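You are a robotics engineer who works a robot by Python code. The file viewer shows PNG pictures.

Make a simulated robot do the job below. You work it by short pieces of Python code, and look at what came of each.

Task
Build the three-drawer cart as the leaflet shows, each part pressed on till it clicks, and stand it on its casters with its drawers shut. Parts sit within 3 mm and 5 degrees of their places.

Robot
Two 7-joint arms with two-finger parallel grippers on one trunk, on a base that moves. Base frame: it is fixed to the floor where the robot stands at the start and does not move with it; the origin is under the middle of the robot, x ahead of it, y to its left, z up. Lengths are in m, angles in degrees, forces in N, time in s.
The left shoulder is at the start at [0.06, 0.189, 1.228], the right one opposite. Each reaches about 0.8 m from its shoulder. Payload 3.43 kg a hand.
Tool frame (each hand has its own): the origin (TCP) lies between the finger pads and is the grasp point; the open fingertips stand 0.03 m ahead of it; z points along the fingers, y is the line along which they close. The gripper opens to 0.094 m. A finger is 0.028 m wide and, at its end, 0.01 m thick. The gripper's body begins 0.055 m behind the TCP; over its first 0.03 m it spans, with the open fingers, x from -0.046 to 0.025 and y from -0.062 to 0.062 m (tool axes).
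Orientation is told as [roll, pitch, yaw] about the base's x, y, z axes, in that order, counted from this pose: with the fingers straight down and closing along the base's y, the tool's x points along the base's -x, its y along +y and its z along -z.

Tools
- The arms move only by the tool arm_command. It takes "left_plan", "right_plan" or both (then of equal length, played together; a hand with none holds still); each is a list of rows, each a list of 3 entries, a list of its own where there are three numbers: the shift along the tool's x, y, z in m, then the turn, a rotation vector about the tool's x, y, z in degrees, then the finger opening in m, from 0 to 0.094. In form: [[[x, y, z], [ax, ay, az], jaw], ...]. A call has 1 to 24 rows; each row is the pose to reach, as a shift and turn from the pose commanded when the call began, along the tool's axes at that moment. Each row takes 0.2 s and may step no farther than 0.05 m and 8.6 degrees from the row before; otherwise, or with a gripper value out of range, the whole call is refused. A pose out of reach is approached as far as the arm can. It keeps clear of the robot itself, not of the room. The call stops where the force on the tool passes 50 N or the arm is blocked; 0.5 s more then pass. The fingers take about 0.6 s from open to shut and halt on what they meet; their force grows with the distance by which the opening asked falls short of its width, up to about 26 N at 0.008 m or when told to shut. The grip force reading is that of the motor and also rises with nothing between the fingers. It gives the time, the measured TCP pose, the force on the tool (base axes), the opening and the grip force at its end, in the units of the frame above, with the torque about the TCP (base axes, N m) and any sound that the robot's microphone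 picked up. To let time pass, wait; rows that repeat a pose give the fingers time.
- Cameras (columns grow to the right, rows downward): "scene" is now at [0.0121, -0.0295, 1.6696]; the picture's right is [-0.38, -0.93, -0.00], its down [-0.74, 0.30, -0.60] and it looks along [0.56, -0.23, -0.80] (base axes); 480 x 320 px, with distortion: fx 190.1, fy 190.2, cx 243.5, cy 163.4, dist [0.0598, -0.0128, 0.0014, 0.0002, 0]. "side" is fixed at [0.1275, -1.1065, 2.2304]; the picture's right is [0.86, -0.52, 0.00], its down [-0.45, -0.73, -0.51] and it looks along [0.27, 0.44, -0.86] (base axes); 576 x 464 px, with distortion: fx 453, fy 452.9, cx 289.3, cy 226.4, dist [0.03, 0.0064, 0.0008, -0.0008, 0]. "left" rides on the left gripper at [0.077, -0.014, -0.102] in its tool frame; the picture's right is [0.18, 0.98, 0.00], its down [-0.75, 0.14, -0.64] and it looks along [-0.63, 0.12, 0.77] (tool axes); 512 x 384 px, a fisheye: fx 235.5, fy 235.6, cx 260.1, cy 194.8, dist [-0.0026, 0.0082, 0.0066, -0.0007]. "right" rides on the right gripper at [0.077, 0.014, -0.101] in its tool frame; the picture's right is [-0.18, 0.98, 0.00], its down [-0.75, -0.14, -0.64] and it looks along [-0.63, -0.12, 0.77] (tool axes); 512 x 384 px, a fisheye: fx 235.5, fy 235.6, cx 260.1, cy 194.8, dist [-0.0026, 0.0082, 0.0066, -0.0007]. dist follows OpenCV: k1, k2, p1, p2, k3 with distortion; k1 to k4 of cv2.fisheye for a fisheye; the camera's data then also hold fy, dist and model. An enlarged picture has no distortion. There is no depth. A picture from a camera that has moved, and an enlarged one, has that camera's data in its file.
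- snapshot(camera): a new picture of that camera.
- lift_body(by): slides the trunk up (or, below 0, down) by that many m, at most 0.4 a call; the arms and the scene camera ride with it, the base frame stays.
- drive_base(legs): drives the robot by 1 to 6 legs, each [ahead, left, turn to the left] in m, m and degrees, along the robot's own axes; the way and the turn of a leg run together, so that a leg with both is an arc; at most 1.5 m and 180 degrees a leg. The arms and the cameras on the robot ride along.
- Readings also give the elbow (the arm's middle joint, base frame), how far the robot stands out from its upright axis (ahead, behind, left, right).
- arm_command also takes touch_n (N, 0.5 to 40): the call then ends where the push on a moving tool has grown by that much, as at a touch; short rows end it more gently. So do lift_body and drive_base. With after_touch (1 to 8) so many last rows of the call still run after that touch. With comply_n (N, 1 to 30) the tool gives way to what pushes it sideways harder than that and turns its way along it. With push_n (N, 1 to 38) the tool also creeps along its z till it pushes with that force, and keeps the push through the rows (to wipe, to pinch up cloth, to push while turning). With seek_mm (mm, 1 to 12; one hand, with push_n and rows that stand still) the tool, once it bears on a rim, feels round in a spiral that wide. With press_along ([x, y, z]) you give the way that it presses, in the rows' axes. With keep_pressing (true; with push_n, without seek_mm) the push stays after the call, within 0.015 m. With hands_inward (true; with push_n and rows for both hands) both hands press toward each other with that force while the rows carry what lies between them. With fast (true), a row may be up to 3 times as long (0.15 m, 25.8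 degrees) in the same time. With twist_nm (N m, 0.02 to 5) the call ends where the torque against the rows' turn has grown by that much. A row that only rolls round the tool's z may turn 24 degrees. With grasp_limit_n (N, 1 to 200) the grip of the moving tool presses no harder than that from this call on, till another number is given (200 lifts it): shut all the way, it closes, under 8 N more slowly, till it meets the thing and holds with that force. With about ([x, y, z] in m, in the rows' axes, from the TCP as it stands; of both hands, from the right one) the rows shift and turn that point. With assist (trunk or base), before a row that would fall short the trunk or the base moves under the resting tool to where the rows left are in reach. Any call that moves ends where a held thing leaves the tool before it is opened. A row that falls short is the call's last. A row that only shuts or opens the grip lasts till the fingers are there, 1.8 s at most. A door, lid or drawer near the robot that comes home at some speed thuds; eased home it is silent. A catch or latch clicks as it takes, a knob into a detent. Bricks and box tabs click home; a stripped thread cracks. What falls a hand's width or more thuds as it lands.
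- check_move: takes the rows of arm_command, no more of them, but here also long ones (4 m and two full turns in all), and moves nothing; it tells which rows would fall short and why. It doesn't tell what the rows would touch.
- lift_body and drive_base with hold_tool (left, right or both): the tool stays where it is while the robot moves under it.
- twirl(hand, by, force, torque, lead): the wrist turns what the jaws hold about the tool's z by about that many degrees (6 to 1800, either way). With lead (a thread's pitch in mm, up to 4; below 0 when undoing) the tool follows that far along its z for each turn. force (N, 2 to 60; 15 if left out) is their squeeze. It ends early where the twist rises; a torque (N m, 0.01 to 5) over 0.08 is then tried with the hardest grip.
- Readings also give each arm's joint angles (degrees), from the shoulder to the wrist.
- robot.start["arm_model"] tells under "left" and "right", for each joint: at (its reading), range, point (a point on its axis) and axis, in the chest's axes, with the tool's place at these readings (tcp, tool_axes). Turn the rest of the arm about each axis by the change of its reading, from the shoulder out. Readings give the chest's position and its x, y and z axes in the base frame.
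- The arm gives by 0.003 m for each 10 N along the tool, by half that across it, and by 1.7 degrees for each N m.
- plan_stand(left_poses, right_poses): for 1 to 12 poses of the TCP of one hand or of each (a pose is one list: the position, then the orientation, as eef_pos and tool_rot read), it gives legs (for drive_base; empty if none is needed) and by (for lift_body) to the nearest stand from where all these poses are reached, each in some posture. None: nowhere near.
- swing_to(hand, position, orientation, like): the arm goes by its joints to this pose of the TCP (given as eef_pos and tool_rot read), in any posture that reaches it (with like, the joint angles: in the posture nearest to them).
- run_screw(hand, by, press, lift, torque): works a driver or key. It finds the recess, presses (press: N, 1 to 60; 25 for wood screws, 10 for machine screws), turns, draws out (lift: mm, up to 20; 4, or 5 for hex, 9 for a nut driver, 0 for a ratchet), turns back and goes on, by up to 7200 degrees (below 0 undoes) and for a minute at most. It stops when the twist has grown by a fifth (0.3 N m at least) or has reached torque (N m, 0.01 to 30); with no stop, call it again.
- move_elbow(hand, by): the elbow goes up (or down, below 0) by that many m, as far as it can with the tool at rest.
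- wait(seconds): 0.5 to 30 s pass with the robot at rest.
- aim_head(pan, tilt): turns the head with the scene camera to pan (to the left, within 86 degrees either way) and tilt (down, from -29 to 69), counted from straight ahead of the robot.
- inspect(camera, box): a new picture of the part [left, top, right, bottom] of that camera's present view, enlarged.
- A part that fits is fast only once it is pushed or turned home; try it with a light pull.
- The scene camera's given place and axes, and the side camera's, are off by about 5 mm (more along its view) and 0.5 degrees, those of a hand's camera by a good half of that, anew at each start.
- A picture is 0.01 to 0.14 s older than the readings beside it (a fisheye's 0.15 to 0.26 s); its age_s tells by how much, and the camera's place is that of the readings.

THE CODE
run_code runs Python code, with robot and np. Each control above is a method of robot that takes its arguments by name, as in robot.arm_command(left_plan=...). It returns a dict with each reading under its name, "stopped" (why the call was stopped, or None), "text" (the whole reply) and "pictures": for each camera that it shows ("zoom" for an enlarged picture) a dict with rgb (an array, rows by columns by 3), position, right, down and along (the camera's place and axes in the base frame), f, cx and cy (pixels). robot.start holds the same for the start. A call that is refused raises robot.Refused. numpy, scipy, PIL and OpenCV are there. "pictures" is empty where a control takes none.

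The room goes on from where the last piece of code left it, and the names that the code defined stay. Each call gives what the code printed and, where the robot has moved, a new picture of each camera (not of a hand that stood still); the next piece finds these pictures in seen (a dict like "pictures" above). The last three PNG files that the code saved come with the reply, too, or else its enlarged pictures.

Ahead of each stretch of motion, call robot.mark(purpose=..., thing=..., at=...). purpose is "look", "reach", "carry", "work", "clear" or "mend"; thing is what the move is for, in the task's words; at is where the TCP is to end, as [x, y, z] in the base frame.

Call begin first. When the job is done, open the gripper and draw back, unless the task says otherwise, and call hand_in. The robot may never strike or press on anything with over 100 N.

Request:
begin()

```text
The code runs in /workdir/runs/start0.
clock: 0.0
left_eef_pos: [0.3392, 0.0847, 1.1001]
left_tool_rot: [0.0, -0.1, 0.1]
left_force: [0.0, 0.6, 0.3]
left_ft_torque: [-0.01, 0.0, 0.01]
left_width: 0.094
left_grasp_force: 0.2
left_joint angles: [-20.5, 7.0, 18.7, 120.8, 0.1, 33.4, 20.4]
left_elbow: [0.1722, 0.1492, 1.5142]
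right_eef_pos: [0.3091, -0.2766, 1.0769]
right_tool_rot: [0.0, 0.1, -0.1]
right_force: [-0.2, -0.4, 0.1]
right_ft_torque: [0.0, -0.03, 0.01]
right_width: 0.0941
right_grasp_force: 0.0
right_joint angles: [19.2, 5.5, 21.1, 128.6, 0.0, 24.8, -19.2]
right_elbow: [0.1725, -0.2265, 1.5103]
trunk travel left (down, up): [-0.8, 0.19]
robot x, y, heading: [-0.0003, -0.0005, -0.2]
stands out: [0.392, 0.23, 0.273, 0.338]
chest position: [0.0019, -0.0007, 1.2266]
chest axes: [[1.0, 0.0, -0.0009], [0.0, 1.0, 0.0005], [0.0009, -0.0005, 1.0]]
head pan, tilt: [-22.1, 53.1]
at 0 s; pictures: scene, right, left, side
```

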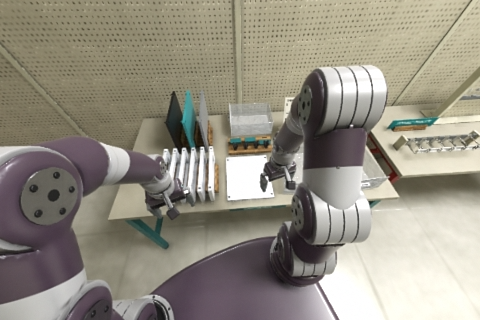

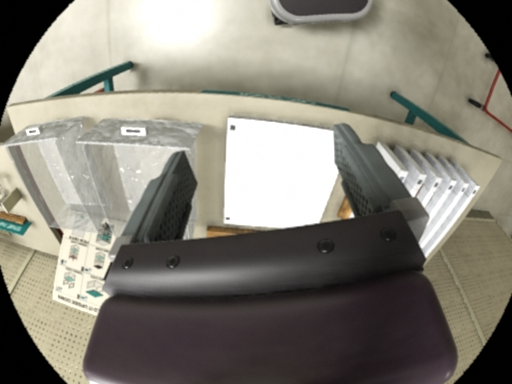

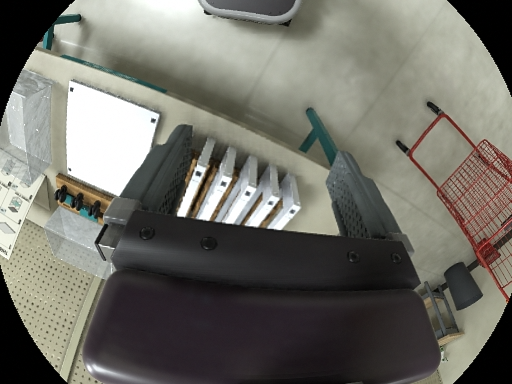

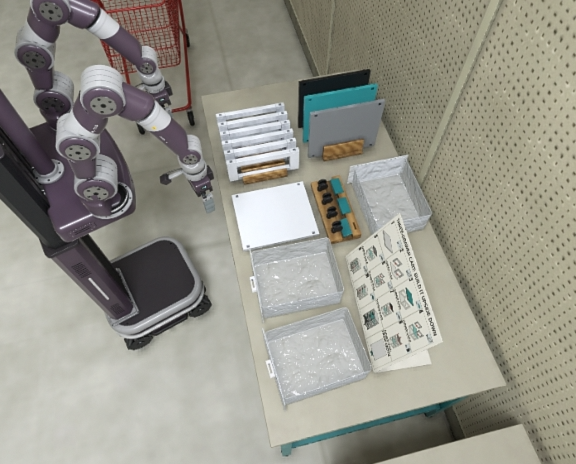

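```python
from PIL import Image
import cv2, json
print(robot.start.keys())
print(json.dumps(robot.start['arm_model'],default=str)[:3000])
def save(p,name):
    Image.fromarray(p['rgb'] if isinstance(p,dict) else p).save(name)
r=robot.inspect(camera='side',box=[340,205,450,380])
z=r['pictures']['zoom']; print(z['rgb'].shape,{k:v for k,v in z.items() if k!='rgb'})
save(np.rot90(z['rgb'],1).copy(),'a.png')
r=robot.inspect(camera='side',box=[200,60,400,200]); save(r['pictures']['zoom'],'b.png')
r=robot.inspect(camera='side',box=[220,150,440,290]); save(r['pictures']['zoom'],'c.png')
print(r['text'])
```

```text
dict_keys(['stopped', 'text', 'clock', 'left_eef_pos', 'left_tool_rot', 'left_force', 'left_ft_torque', 'left_width', 'left_grasp_force', 'left_joint angles', 'left_elbow', 'right_eef_pos', 'right_tool_rot', 'right_force', 'right_ft_torque', 'right_width', 'right_grasp_force', 'right_joint angles', 'right_elbow', 'trunk travel left (down, up)', 'robot x, y, heading', 'stands out', 'chest position', 'chest axes', 'head pan, tilt', 'pictures', 'arm_model'])
{"left": {"at": [-20.46, 7.01, 18.7, 120.82, 0.08, 33.36, 20.38], "range": [[-129.0, 129.0], [-18.0, 155.0], [-26.0, 95.0], [2.0, 147.0], [-164.0, 164.0], [-115.0, 55.0], [-172.0, 172.0]], "point": [[0.059, 0.1894, -0.0996], [0.0589, 0.1895, 0.0004], [0.0769, 0.1828, 0.158], [0.1706, 0.1478, 0.2861], [0.2424, 0.121, 0.2331], [0.3376, 0.0855, 0.0797], [0.3378, 0.0854, 0.0097]], "axis": [[-0.0009, 0.0005, 1.0], [0.3495, 0.9369, -0.0002], [0.3495, 0.9369, -0.0002], [0.3495, 0.9369, -0.0002], [-0.5175, 0.1932, 0.8336], [0.3485, 0.9373, -0.0009], [-0.0025, 0.0019, 1.0]], "slides": [false, false, false, false, false, false, false], "tcp": [0.3381, 0.0851, -0.1253], "tool_axes": [[-1.0, 0.0002, -0.0025], [0.0002, 1.0, -0.0019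], [0.0025, -0.0019, -1.0]]}, "right": {"at": [19.21, 5.5, 21.11, 128.63, -0.01, 24.77, -19.21], "range": [[-129.0, 129.0], [-18.0, 155.0], [-26.0, 95.0], [2.0, 147.0], [-164.0, 164.0], [-115.0, 55.0], [-172.0, 172.0]], "point": [[0.059, -0.1883, -0.0994], [0.0589, -0.1882, 0.0006], [0.0731, -0.1931, 0.1586], [0.1694, -0.2267, 0.2851], [0.2334, -0.249, 0.2211], [0.3063, -0.2744, 0.0542], [0.3064, -0.2745, -0.0158]], "axis": [[0.0009, -0.0005, -1.0], [0.3291, 0.9443, -0.0002], [0.3291, 0.9443, -0.0002], [0.3291, 0.9443, -0.0002], [0.3965, -0.1383, -0.9076], [0.329, 0.9443, -0.0002], [0.0009, -0.0005, -1.0]], "slides": [false, false, false, false, false, false, false], "tcp": [0.3065, -0.2745, -0.1508], "tool_axes": [[-1.0, 0.0, -0.0009], [0.0, 1.0, -0.0005], [0.0009, -0.0005, -1.0]]}}
(461, 576, 3) {'position': array([ 0.1275, -1.1065,  2.2304]), 'right': array([ 0.8553, -0.5182,  0.    ]), 'down': array([-0.4451, -0.7347, -0.512 ]), 'along': array([ 0.2653,  0.4379, -0.859 ]), 'f': 1197.4, 'cx': 9.4, 'cy': 56.4, 'age_s': 0.091}
2.62 times; it has an f, cx and cy of its own
at 0 s; pictures: a.png, b.png, c.png
```

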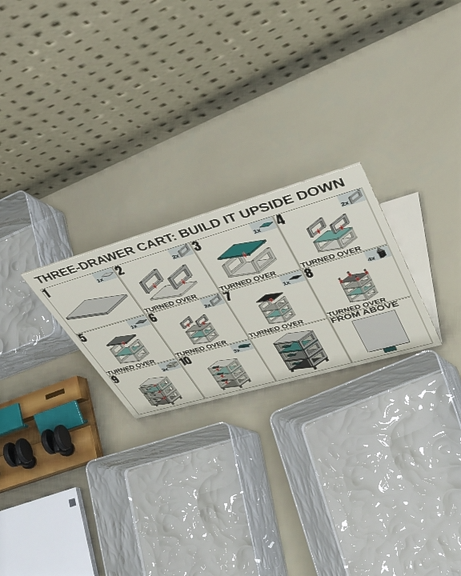

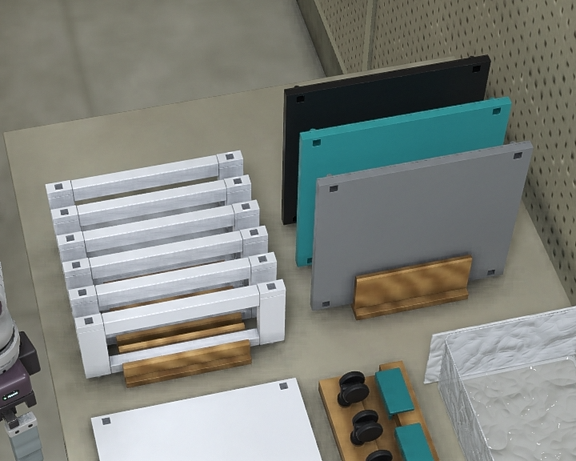

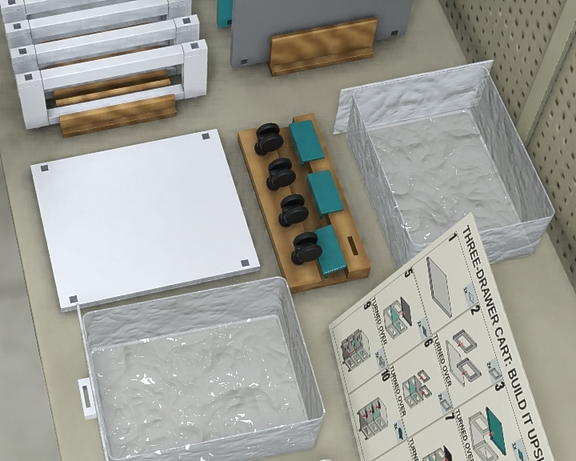

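```python
def zoom(cam,box):
    return robot.inspect(camera=cam,box=box)['pictures']['zoom']
def big(a,s=2):
    return cv2.resize(np.ascontiguousarray(a),None,fx=s,fy=s,interpolation=cv2.INTER_CUBIC)
z1=zoom('side',[342,212,438,289]); save(big(np.rot90(z1['rgb'],1)),'a.png')
z2=zoom('side',[350,262,446,339]); save(big(np.rot90(z2['rgb'],1)),'b.png')
z3=zoom('side',[354,302,450,379]); save(big(np.rot90(z3['rgb'],1)),'c.png')
```

```text
at 0 s; pictures: a.png, b.png, c.png
```

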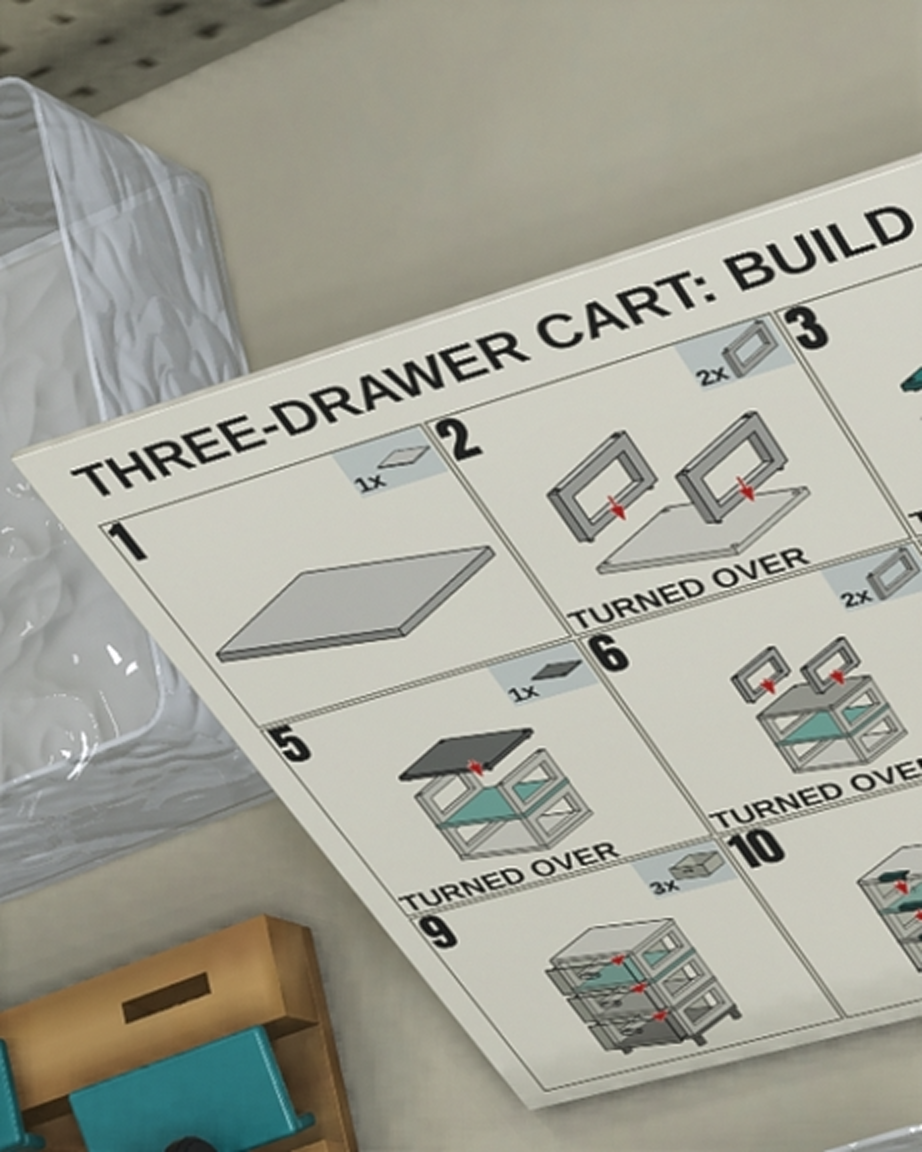

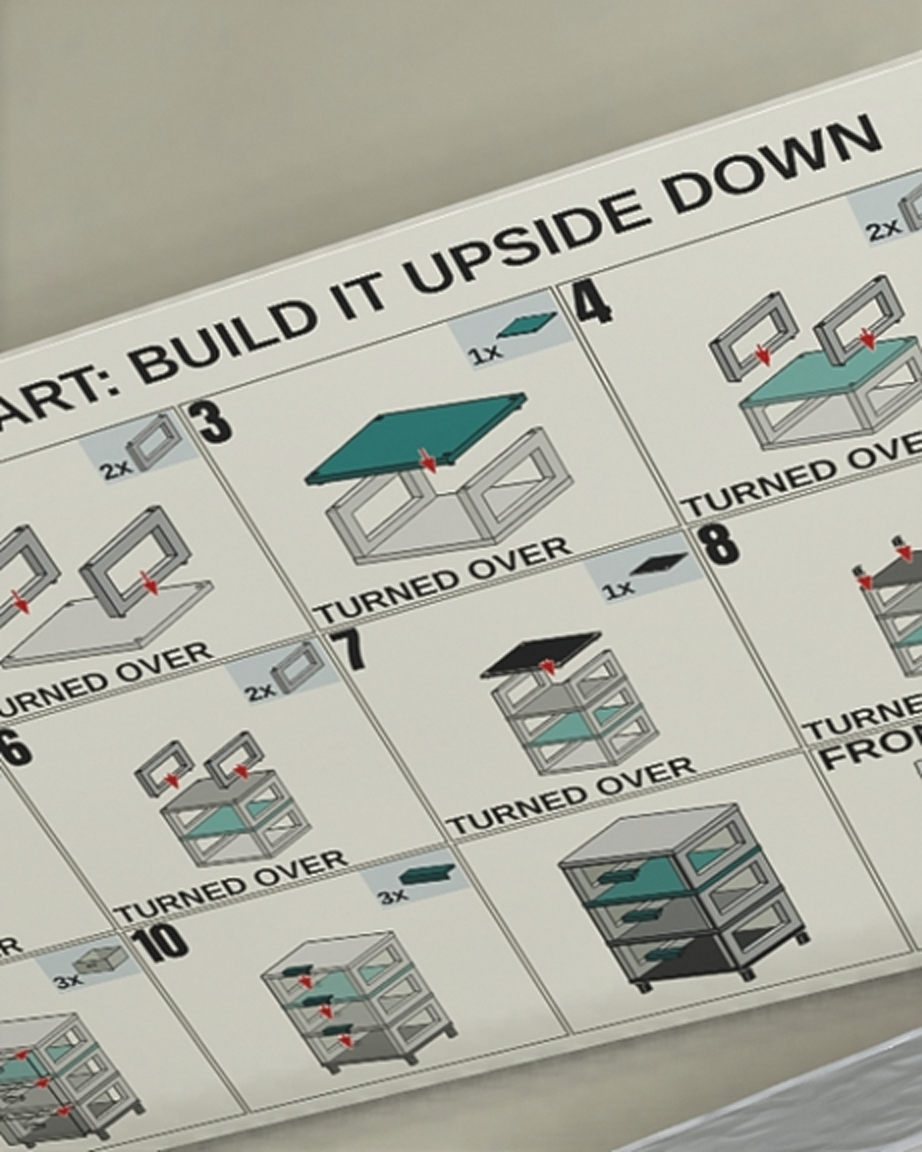

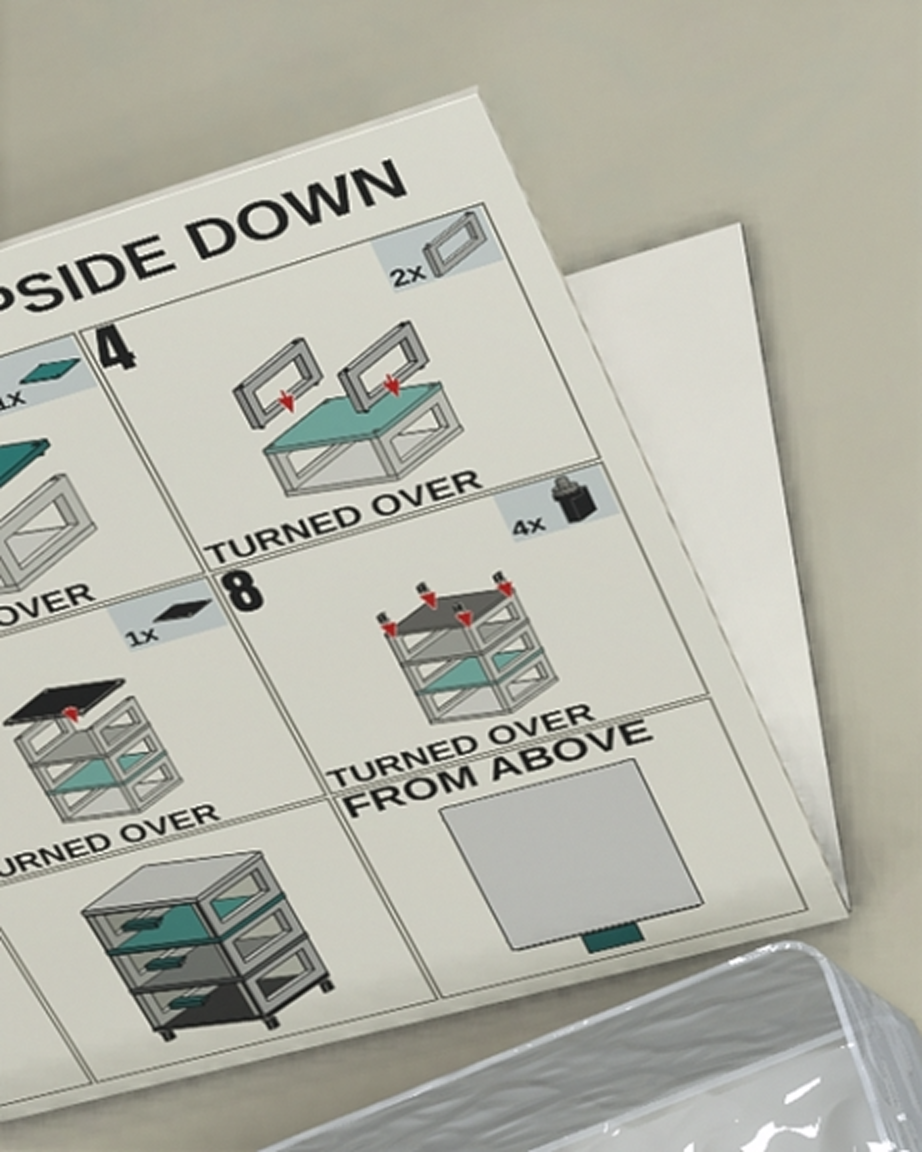

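```python
Z={}
Z['fr']=zoom('side',[210,100,306,190]); save(big(Z['fr']['rgb']),'a.png')
Z['pl']=zoom('side',[292,66,392,170]); save(big(Z['pl']['rgb']),'b.png')
Z['ca']=zoom('side',[290,170,386,247]); save(big(Z['ca']['rgb']),'c.png')
```

```text
at 0 s; pictures: a.png, b.png, c.png
```

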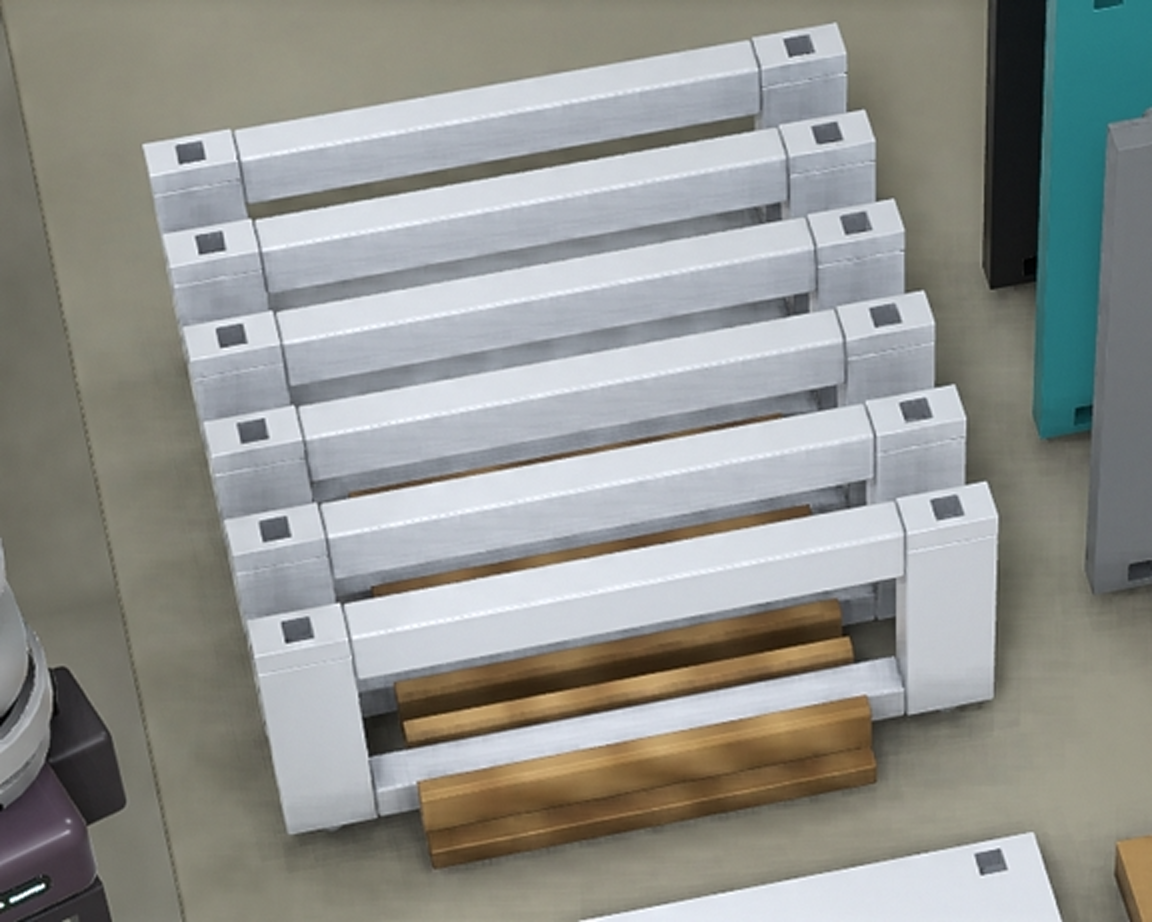

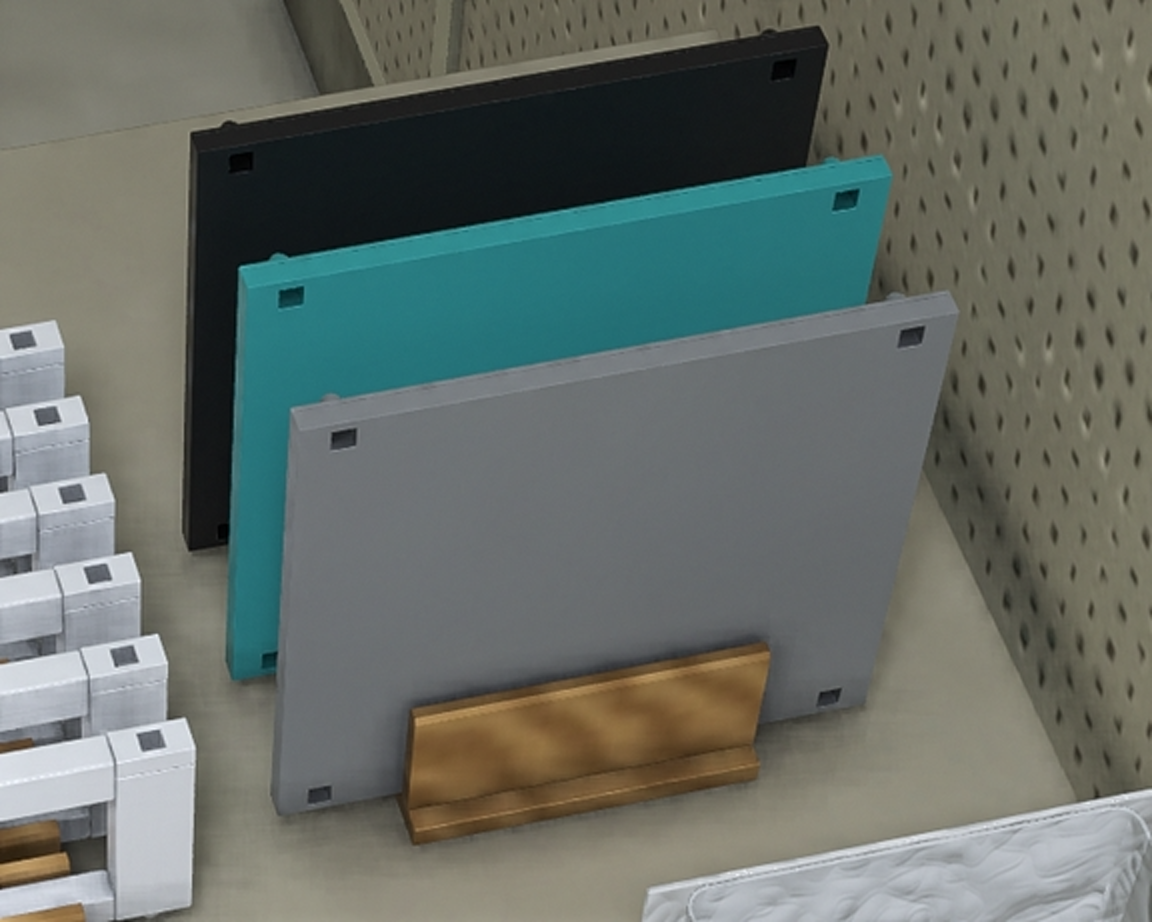

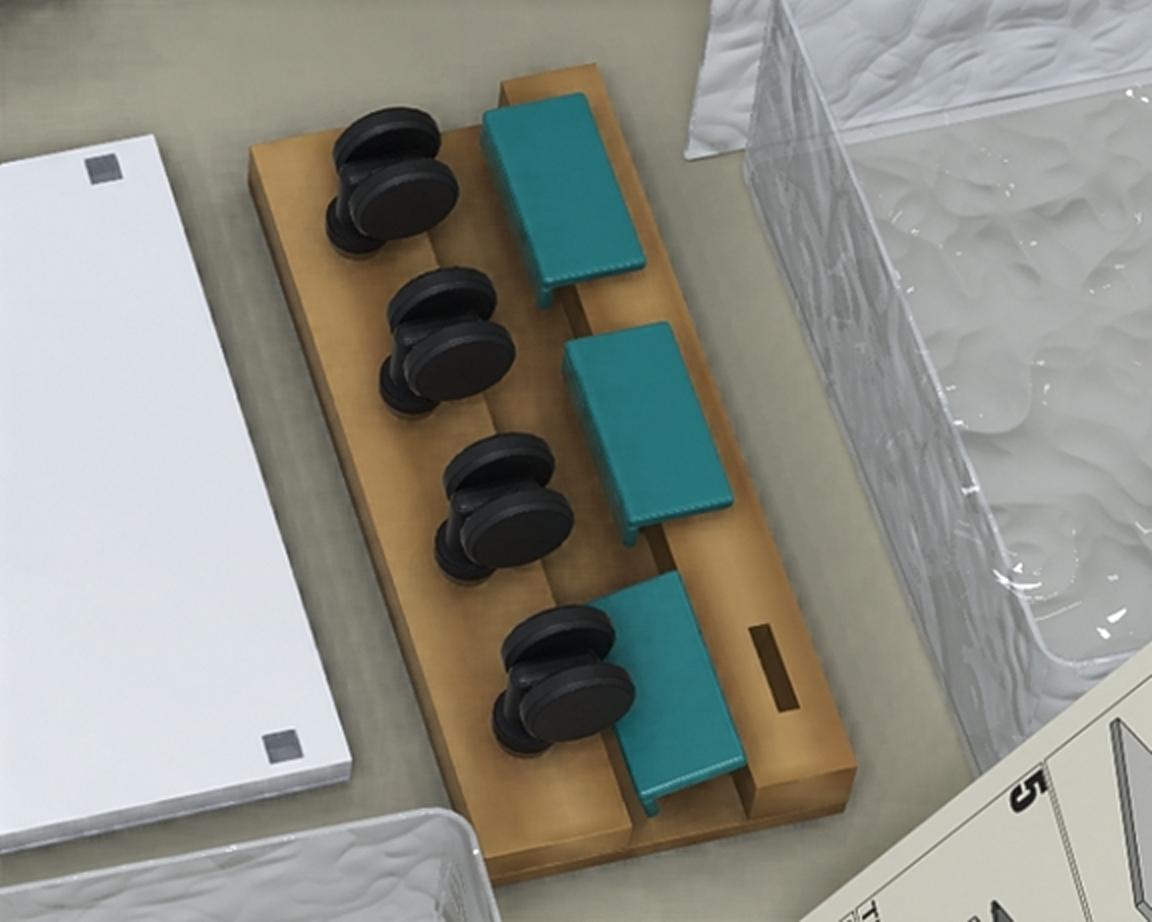

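```python
Z['d1']=zoom('side',[240,230,360,326]); save(big(Z['d1']['rgb']),'a.png')
Z['s1']=zoom('scene',[150,85,290,215]); save(big(Z['s1']['rgb']),'b.png')
Z['r1']=zoom('right',[0,90,230,270]); save(big(Z['r1']['rgb']),'c.png')
```

```text
at 0 s; pictures: a.png, b.png, c.png
```

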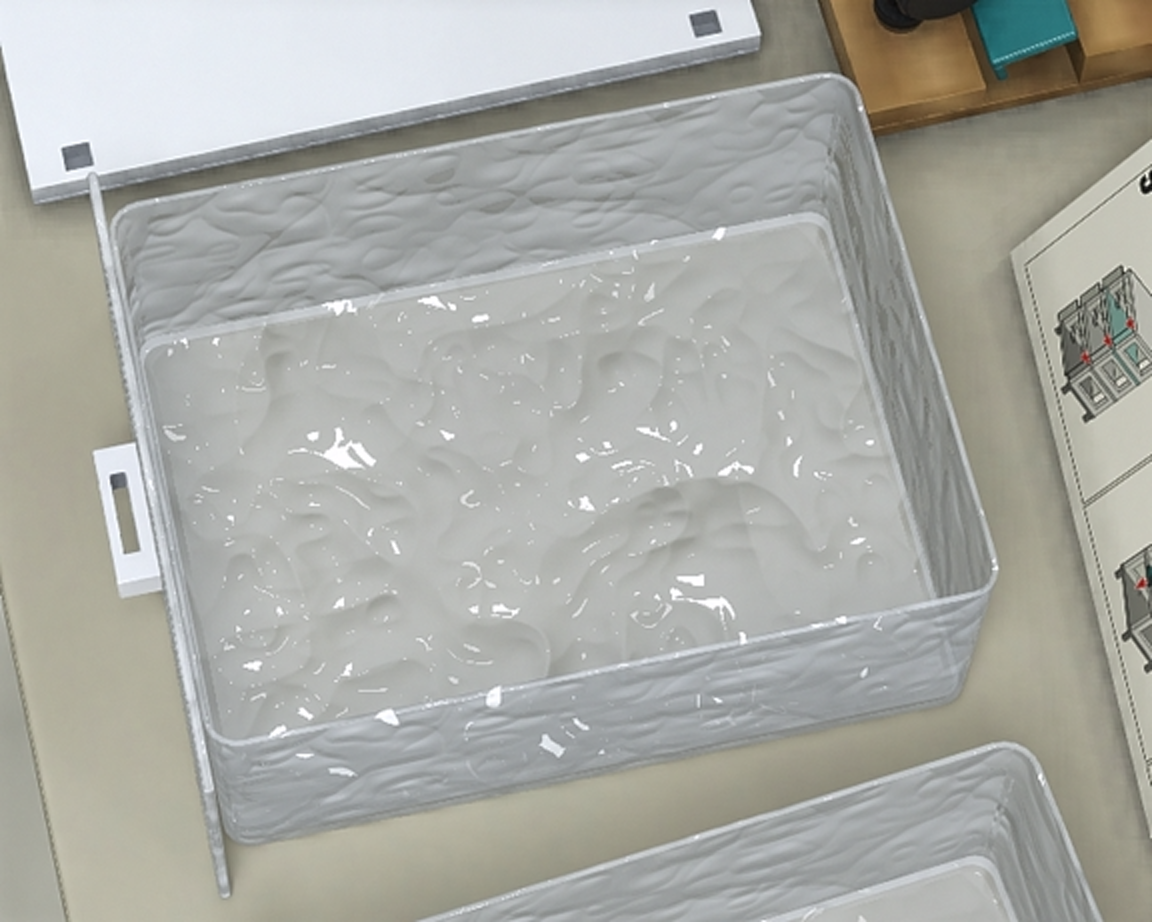

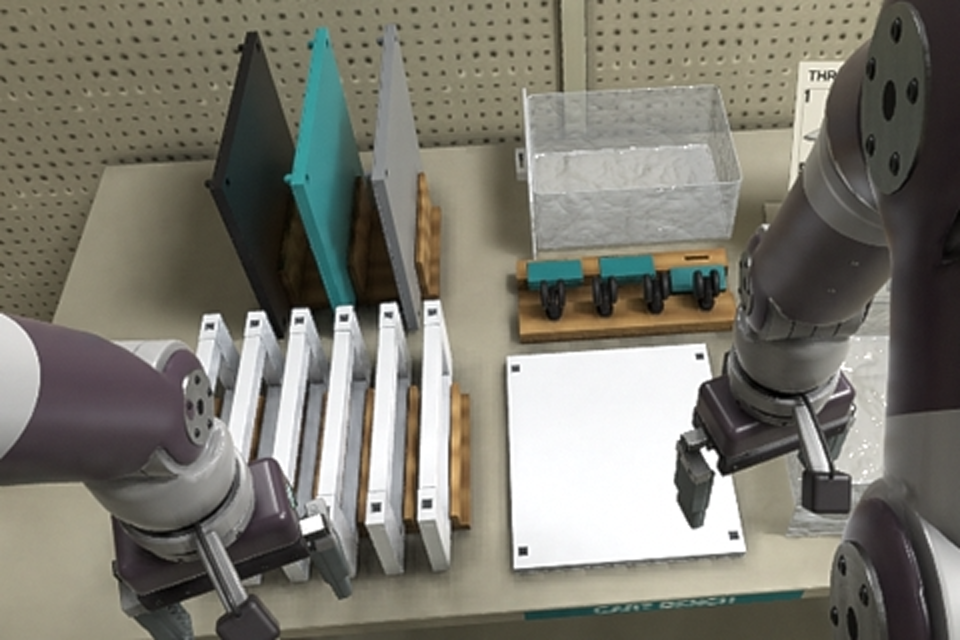

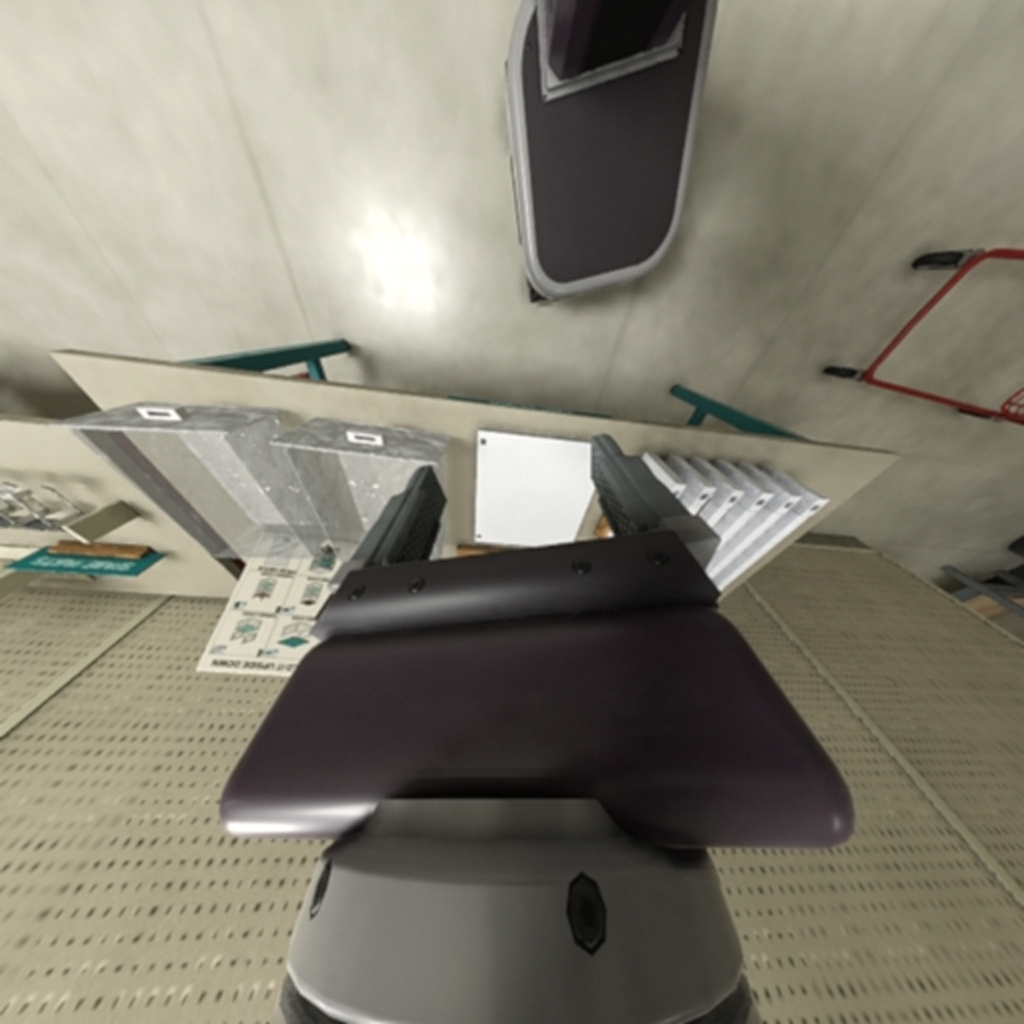

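```python
from scipy.spatial.transform import Rotation as Rot
from scipy.optimize import least_squares
np.set_printoptions(precision=4,suppress=True,linewidth=160)
for k,p in robot.start['pictures'].items(): print(k,{a:b for a,b in p.items() if a!='rgb'})
def camR(p): return np.array([p['right'],p['down'],p['along']]).T
def ray(p,u,v):
    fx=p['f']; fy=p.get('fy',fx)
    K=np.array([[fx,0,p['cx']],[0,fy,p['cy']],[0,0,1.]])
    if 'dist' in p and p['dist'] is not None:
        pt=np.array([[[u,v]]],float)
        if 'fish' in str(p.get('model','')):
            x,y=cv2.fisheye.undistortPoints(pt,K,np.array(p['dist'],float))[0,0]
        else: x,y=cv2.undistortPoints(pt,K,np.array(p['dist'],float))[0,0]
    else: x,y=(u-p['cx'])/fx,(v-p['cy'])/fy
    d=camR(p)@np.array([x,y,1.]); return np.array(p['position'],float),d/np.linalg.norm(d)
def proj(p,X):
    X=np.atleast_2d(np.array(X,float)); c=(X-np.array(p['position']))@camR(p)
    fx=p['f']; fy=p.get('fy',fx)
    K=np.array([[fx,0,p['cx']],[0,fy,p['cy']],[0,0,1.]])
    if 'dist' in p and p['dist'] is not None:
        if 'fish' in str(p.get('model','')):
            r=np.hypot(c[:,0],c[:,1]); th=np.arctan2(r,c[:,2]); k=p['dist']
            td=th*(1+k[0]*th**2+k[1]*th**4+k[2]*th**6+k[3]*th**8)
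            return np.c_[p['cx']+fx*td*c[:,0]/r,p['cy']+fy*td*c[:,1]/r]
        return cv2.projectPoints(c,np.zeros(3),np.zeros(3),K,np.array(p['dist'],float))[0][:,0]
    return np.c_[p['cx']+fx*c[:,0]/c[:,2],p['cy']+fy*c[:,1]/c[:,2]]
def onz(p,u,v,z):
    o,d=ray(p,u,v); return o+d*(z-o[2])/d[2]
def onpl(p,u,v,P0,n):
    o,d=ray(p,u,v); return o+d*(np.dot(np.array(P0)-o,n)/np.dot(d,n))
def tri(*obs):
    A=np.zeros((3,3));b=np.zeros(3);rs=[]
    for p,u,v in obs:
        o,d=ray(p,u,v); M=np.eye(3)-np.outer(d,d); A+=M;b+=M@o; rs.append((o,M))
    X=np.linalg.solve(A,b); return X,[round(float(np.linalg.norm(M@(X-o))),4) for o,M in rs]
Z['s2']=zoom('scene',[215,115,295,168]); save(big(Z['s2']['rgb']),'a.png')
Z['s3']=zoom('scene',[215,150,295,203]); save(big(Z['s3']['rgb']),'b.png')
Z['top']=zoom('side',[226,176,322,253]); save(big(Z['top']['rgb']),'c.png')
```

```text
scene {'position': array([ 0.0121, -0.0295,  1.6696]), 'right': array([-0.3757, -0.9268, -0.0001]), 'down': array([-0.742 ,  0.3009, -0.5991]), 'along': array([ 0.5553, -0.225 , -0.8007]), 'f': 190.1, 'cx': 243.5, 'cy': 163.4, 'fy': 190.2, 'dist': array([ 0.0598, -0.0128,  0.0014,  0.0002,  0.    ]), 'model': 'radial', 'age_s': 0.035}
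right {'position': array([ 0.2318, -0.2616,  1.1782]), 'right': array([0.1834, 0.983 , 0.0002]), 'down': array([ 0.7547, -0.1408,  0.6408]), 'along': array([ 0.63  , -0.1174, -0.7677]), 'f': 235.5, 'cx': 260.1, 'cy': 194.8, 'fy': 235.6, 'dist': array([-0.0026,  0.0082,  0.0066, -0.0007]), 'model': 'fisheye', 'age_s': 0.162}
left {'position': array([0.2617, 0.0704, 1.2035]), 'right': array([-0.1841,  0.9829, -0.0018]), 'down': array([0.7532, 0.1423, 0.6422]), 'along': array([ 0.6314,  0.1169, -0.7666]), 'f': 235.5, 'cx': 260.1, 'cy': 194.8, 'fy': 235.6, 'dist': array([-0.0026,  0.0082,  0.0066, -0.0007]), 'model': 'fisheye', 'age_s': 0.189}
side {'position': array([ 0.1275, -1.1065,  2.2304]), 'right': array([ 0.8553, -0.5182,  0.    ]), 'down': array([-0.4451, -0.7347, -0.512 ]), 'along': array([ 0.2653,  0.4379, -0.859 ]), 'f': 453.0, 'cx': 289.3, 'cy': 226.4, 'fy': 452.9, 'dist': array([ 0.03  ,  0.0064,  0.0008, -0.0008,  0.    ]), 'model': 'radial', 'age_s': 0.091}
at 0 s; pictures: a.png, b.png, c.png
```

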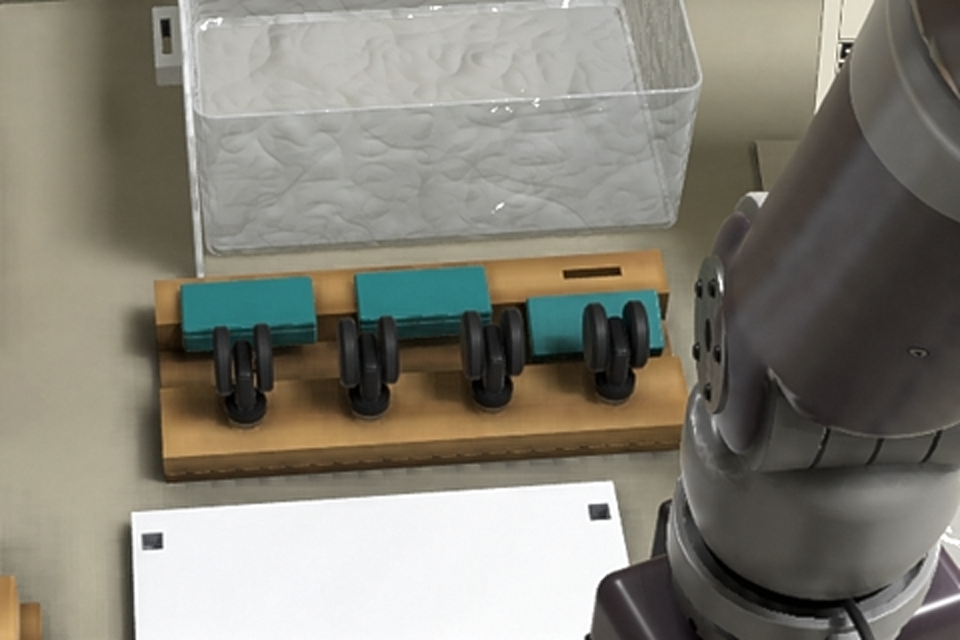

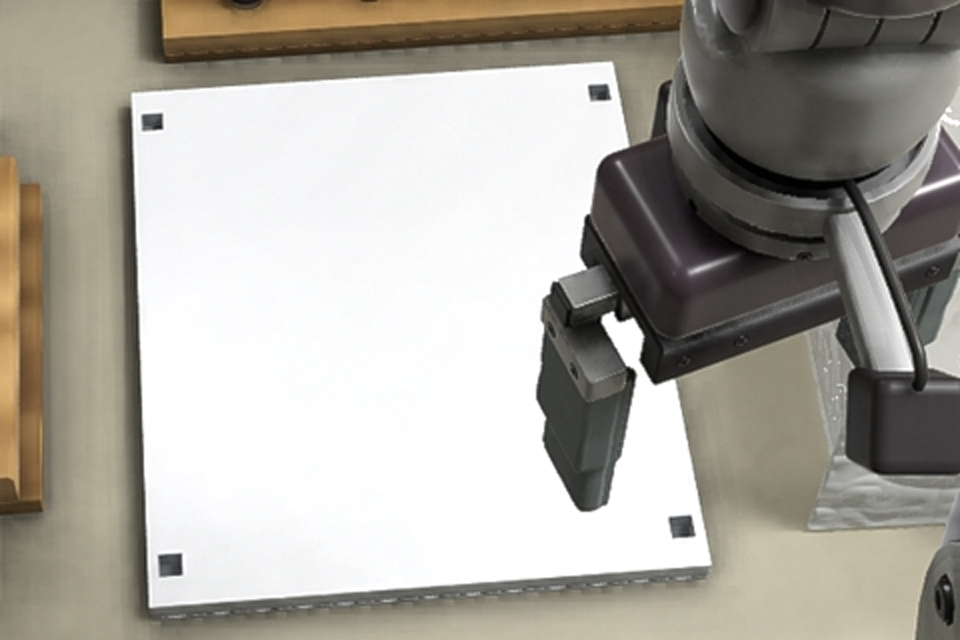

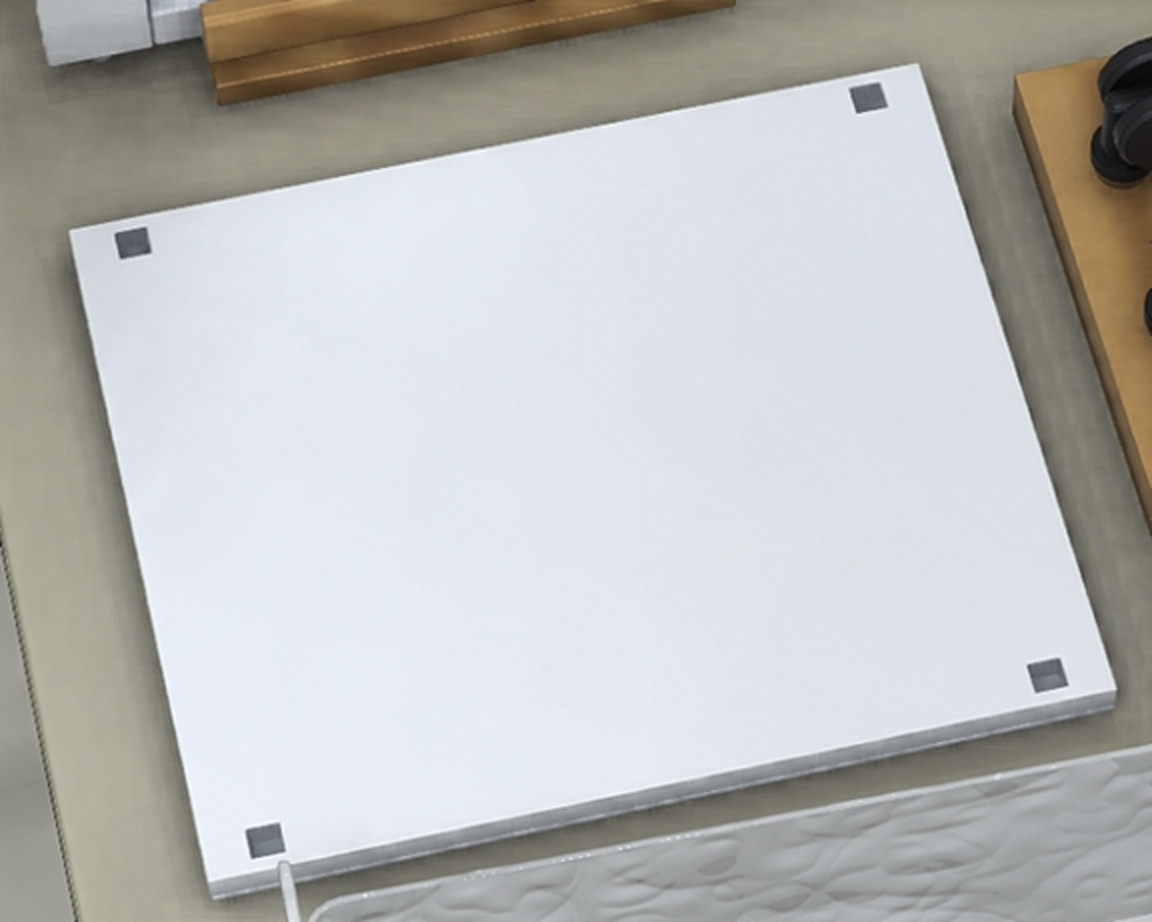

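```python
def B(k,U,V,s=2): return (Z[k],(U-(s-1)/2)/s,(V-(s-1)/2)/s)
def T(name,*o):
    X,e=tri(*o); print(name,X,e); return X
h={}
h['FL']=T('hole near left',B('s3',170,564),B('top',133,243))
h['BL']=T('hole far left',B('s3',152,122),B('top',868,98))
h['BR']=T('hole far right',B('s3',599,93),B('top',1047,675))
h['FR']=T('hole near right',B('s3',681,527),B('top',265,841))
c={}
c['FL']=T('c near left',B('s3',149,608),B('top',69,230))
c['BL']=T('c far left',B('s3',131,93),B('top',918,64))
c['BR']=T('c far right',B('s3',612,62),B('top',1117,689))
c['FR']=T('c near right',B('s3',710,566),B('top',210,881))
for d in (h,c):
    print([np.linalg.norm(d[a]-d[b]).round(4) for a,b in (('FL','BL'),('FR','BR'),('FL','FR'),('BL','BR'))])
    for a,b in (('FL','BL'),('FR','BR')):
        v=d[b]-d[a]; print(np.degrees(np.arctan2(v[1],v[0])))
Z['s4']=zoom('scene',[155,140,235,193]); save(big(Z['s4']['rgb']),'a.png')
Z['s5']=zoom('scene',[150,88,230,141]); save(big(Z['s5']['rgb']),'b.png')
Z['s6']=zoom('scene',[155,160,235,213]); save(big(Z['s6']['rgb']),'c.png')
```

```text
hole near left [ 0.4743 -0.1317  0.7561] [0.0039, 0.0039]
hole far left [ 0.7133 -0.2061  0.7533] [0.0042, 0.0042]
hole far right [ 0.644  -0.4247  0.7537] [0.0035, 0.0035]
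hole near right [ 0.4054 -0.3496  0.7552] [0.0032, 0.0032]
c near left [ 0.4583 -0.1161  0.7557] [0.0043, 0.0043]
c far left [ 0.7355 -0.2024  0.7527] [0.0041, 0.0041]
c far right [ 0.6603 -0.4402  0.7532] [0.0035, 0.0035]
c near right [ 0.384  -0.3529  0.7546] [0.0035, 0.0035]
[np.float64(0.2504), np.float64(0.2502), np.float64(0.2285), np.float64(0.2294)]
-17.282115432218813
-17.475315182675125
[np.float64(0.2903), np.float64(0.2897), np.float64(0.2481), np.float64(0.2494)]
-17.298485069637916
-17.539428997042343
at 0 s; pictures: a.png, b.png, c.png
```

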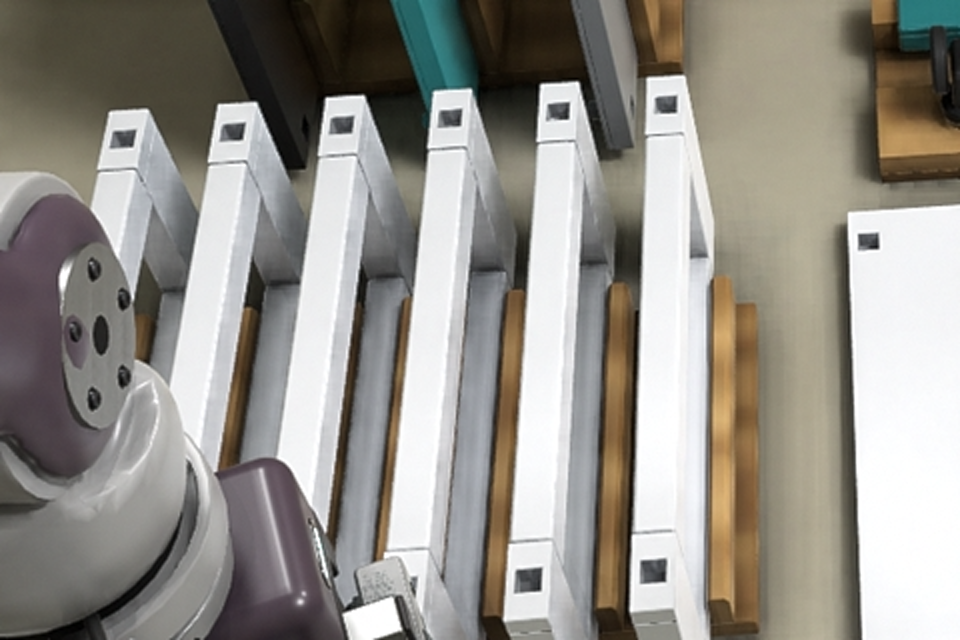

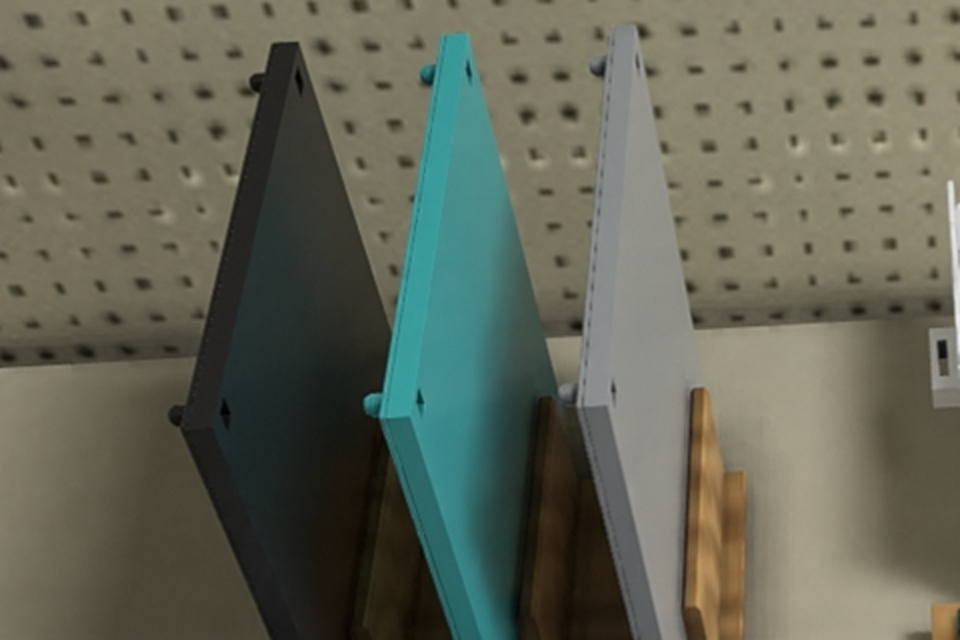

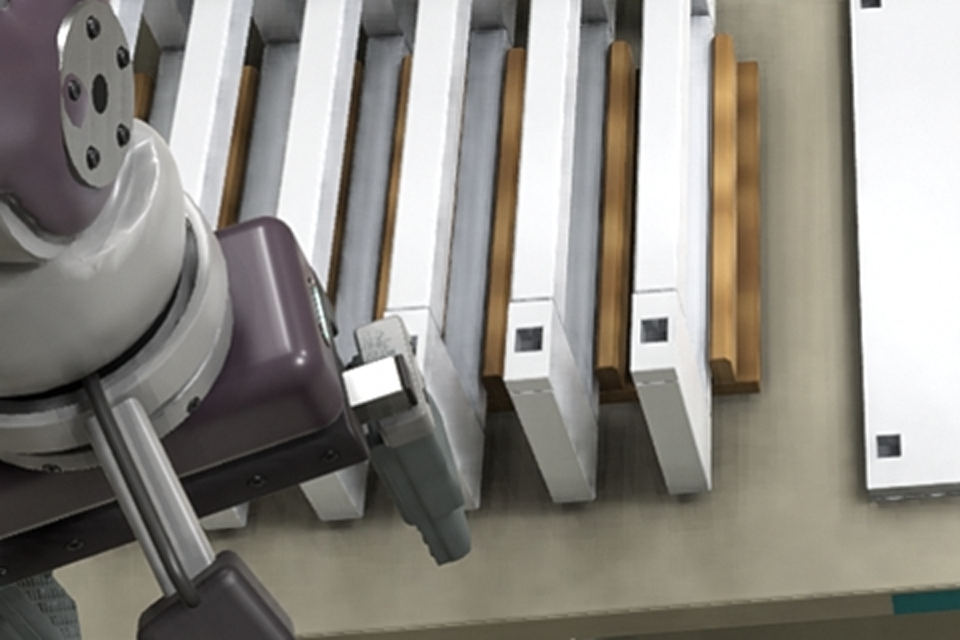

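```python
fs=[(665,104),(558,111),(450,118),(341,125),(232,132),(123,139)]
fd=[(946,507),(916,410),(885,315),(857,222),(827,133),(799,46)]
FH=[T('frame far hole %d'%i,B('s4',*a),B('fr',*b)) for i,(a,b) in enumerate(zip(fs,fd))]
N0=T('near 0',B('s4',653,571),B('fr',298,629)); N1=T('near 1',B('s4',528,580),B('fr',274,528))
print(np.linalg.norm(N0-FH[0]), np.degrees(np.arctan2(*(FH[0]-N0)[[1,0]])), np.degrees(np.arctan2(*(FH[1]-N1)[[1,0]])))
T('f0 near right top corner',B('s6',677,369),B('fr',253,657))
T('f0 near left top corner',B('s6',633,372),B('fr',247,618))
T('f0 near right bottom corner',B('s6',711,490),B('fr',288,834))
print('shelves')
T('grey near top right',B('s5',607,404),B('pl',299,431))
T('grey near top left',B('s5',581,406),B('pl',292,407))
T('grey far top right',B('s5',636,26),B('pl',958,314))
T('grey far top left',B('s5',613,27),B('pl',948,291))
T('grey near bottom right',B('s4',633,148),B('pl',279,815))
T('teal near top right',B('s5',411,416),B('pl',245,289))
T('teal far top right',B('s5',468,34),B('pl',891,178))
T('black near top right',B('s5',212,427),B('pl',197,154))
T('black far top right',B('s5',298,43),B('pl',828,48))
print('tray')
T('tray FL top',B('s2',163,457),B('ca',249,148))
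T('slot',B('s2',592,272),B('ca',774,668))
T('h1 back left',B('s2',181,284),B('ca',583,93))
T('h1 back right',B('s2',313,277),B('ca',645,265))
T('h1 front left',B('s2',182,331),B('ca',484,113))
T('h1 front right',B('s2',315,324),B('ca',541,284))
T('h2 back left',B('s2',356,274),B('ca',668,322))
T('h2 back right',B('s2',485,267),B('ca',733,502))
T('h2 front right',B('s2',491,314),B('ca',627,524))
T('h3 back left',B('s2',526,298),B('ca',679,572))
T('h3 back right',B('s2',658,291),B('ca',746,759))
```

```text
frame far hole 0 [ 0.7427 -0.1235  0.8629] [0.0044, 0.0044]
frame far hole 1 [ 0.7583 -0.076   0.8622] [0.0047, 0.0047]
frame far hole 2 [ 0.7732 -0.0283  0.8622] [0.0048, 0.0048]
frame far hole 3 [0.7892 0.0198 0.8613] [0.0052, 0.0052]
frame far hole 4 [0.8039 0.0675 0.8611] [0.0051, 0.0051]
frame far hole 5 [0.8191 0.1152 0.8608] [0.0052, 0.0052]
near 0 [ 0.5037 -0.0493  0.8646] [0.0047, 0.0047]
near 1 [ 0.5183 -0.0018  0.865 ] [0.0048, 0.0048]
0.25034165512422263 -17.241217225884913 -17.18946673754315
f0 near right top corner [ 0.4829 -0.053   0.8654] [0.0048, 0.0048]
f0 near left top corner [ 0.4886 -0.0363  0.8659] [0.0055, 0.0055]
f0 near right bottom corner [ 0.4834 -0.0535  0.756 ] [0.0045, 0.0045]
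shelves
grey near top right [ 0.8212 -0.1122  0.9989] [0.0044, 0.0044]
grey near top left [ 0.8245 -0.101   0.9998] [0.0055, 0.0055]
grey far top right [ 1.0987 -0.1989  0.9975] [0.004, 0.004]
grey far top left [ 1.1017 -0.1874  0.9986] [0.0048, 0.0048]
grey near bottom right [ 0.8211 -0.1126  0.7503] [0.0047, 0.0047]
teal near top right [ 0.8457 -0.0314  0.9991] [0.0048, 0.0048]
teal far top right [ 1.1244 -0.1178  0.9972] [0.0041, 0.0041]
black near top right [0.8723 0.05   0.9981] [0.0049, 0.0049]
black far top right [ 1.1511 -0.036   0.9961] [0.0042, 0.0042]
tray
tray FL top [ 0.7573 -0.2283  0.7608] [0.0037, 0.0037]
slot [ 0.7862 -0.4882  0.7693] [0.0033, 0.0033]
h1 back left [ 0.859  -0.275   0.7738] [0.004, 0.004]
h1 back right [ 0.8367 -0.3434  0.774 ] [0.0039, 0.0039]
h1 front left [ 0.8267 -0.2641  0.7728] [0.0038, 0.0038]
h1 front right [ 0.8037 -0.3316  0.7737] [0.0036, 0.0036]
h2 back left [ 0.83   -0.3659  0.774 ] [0.004, 0.004]
h2 back right [ 0.8083 -0.4333  0.7738] [0.0037, 0.0037]
h2 front right [ 0.7753 -0.4222  0.7732] [0.0035, 0.0035]
h3 back left [ 0.7796 -0.445   0.7723] [0.0034, 0.0034]
h3 back right [ 0.7569 -0.5127  0.7738] [0.004, 0.004]
at 0 s; pictures: none, as the robot has not moved
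```

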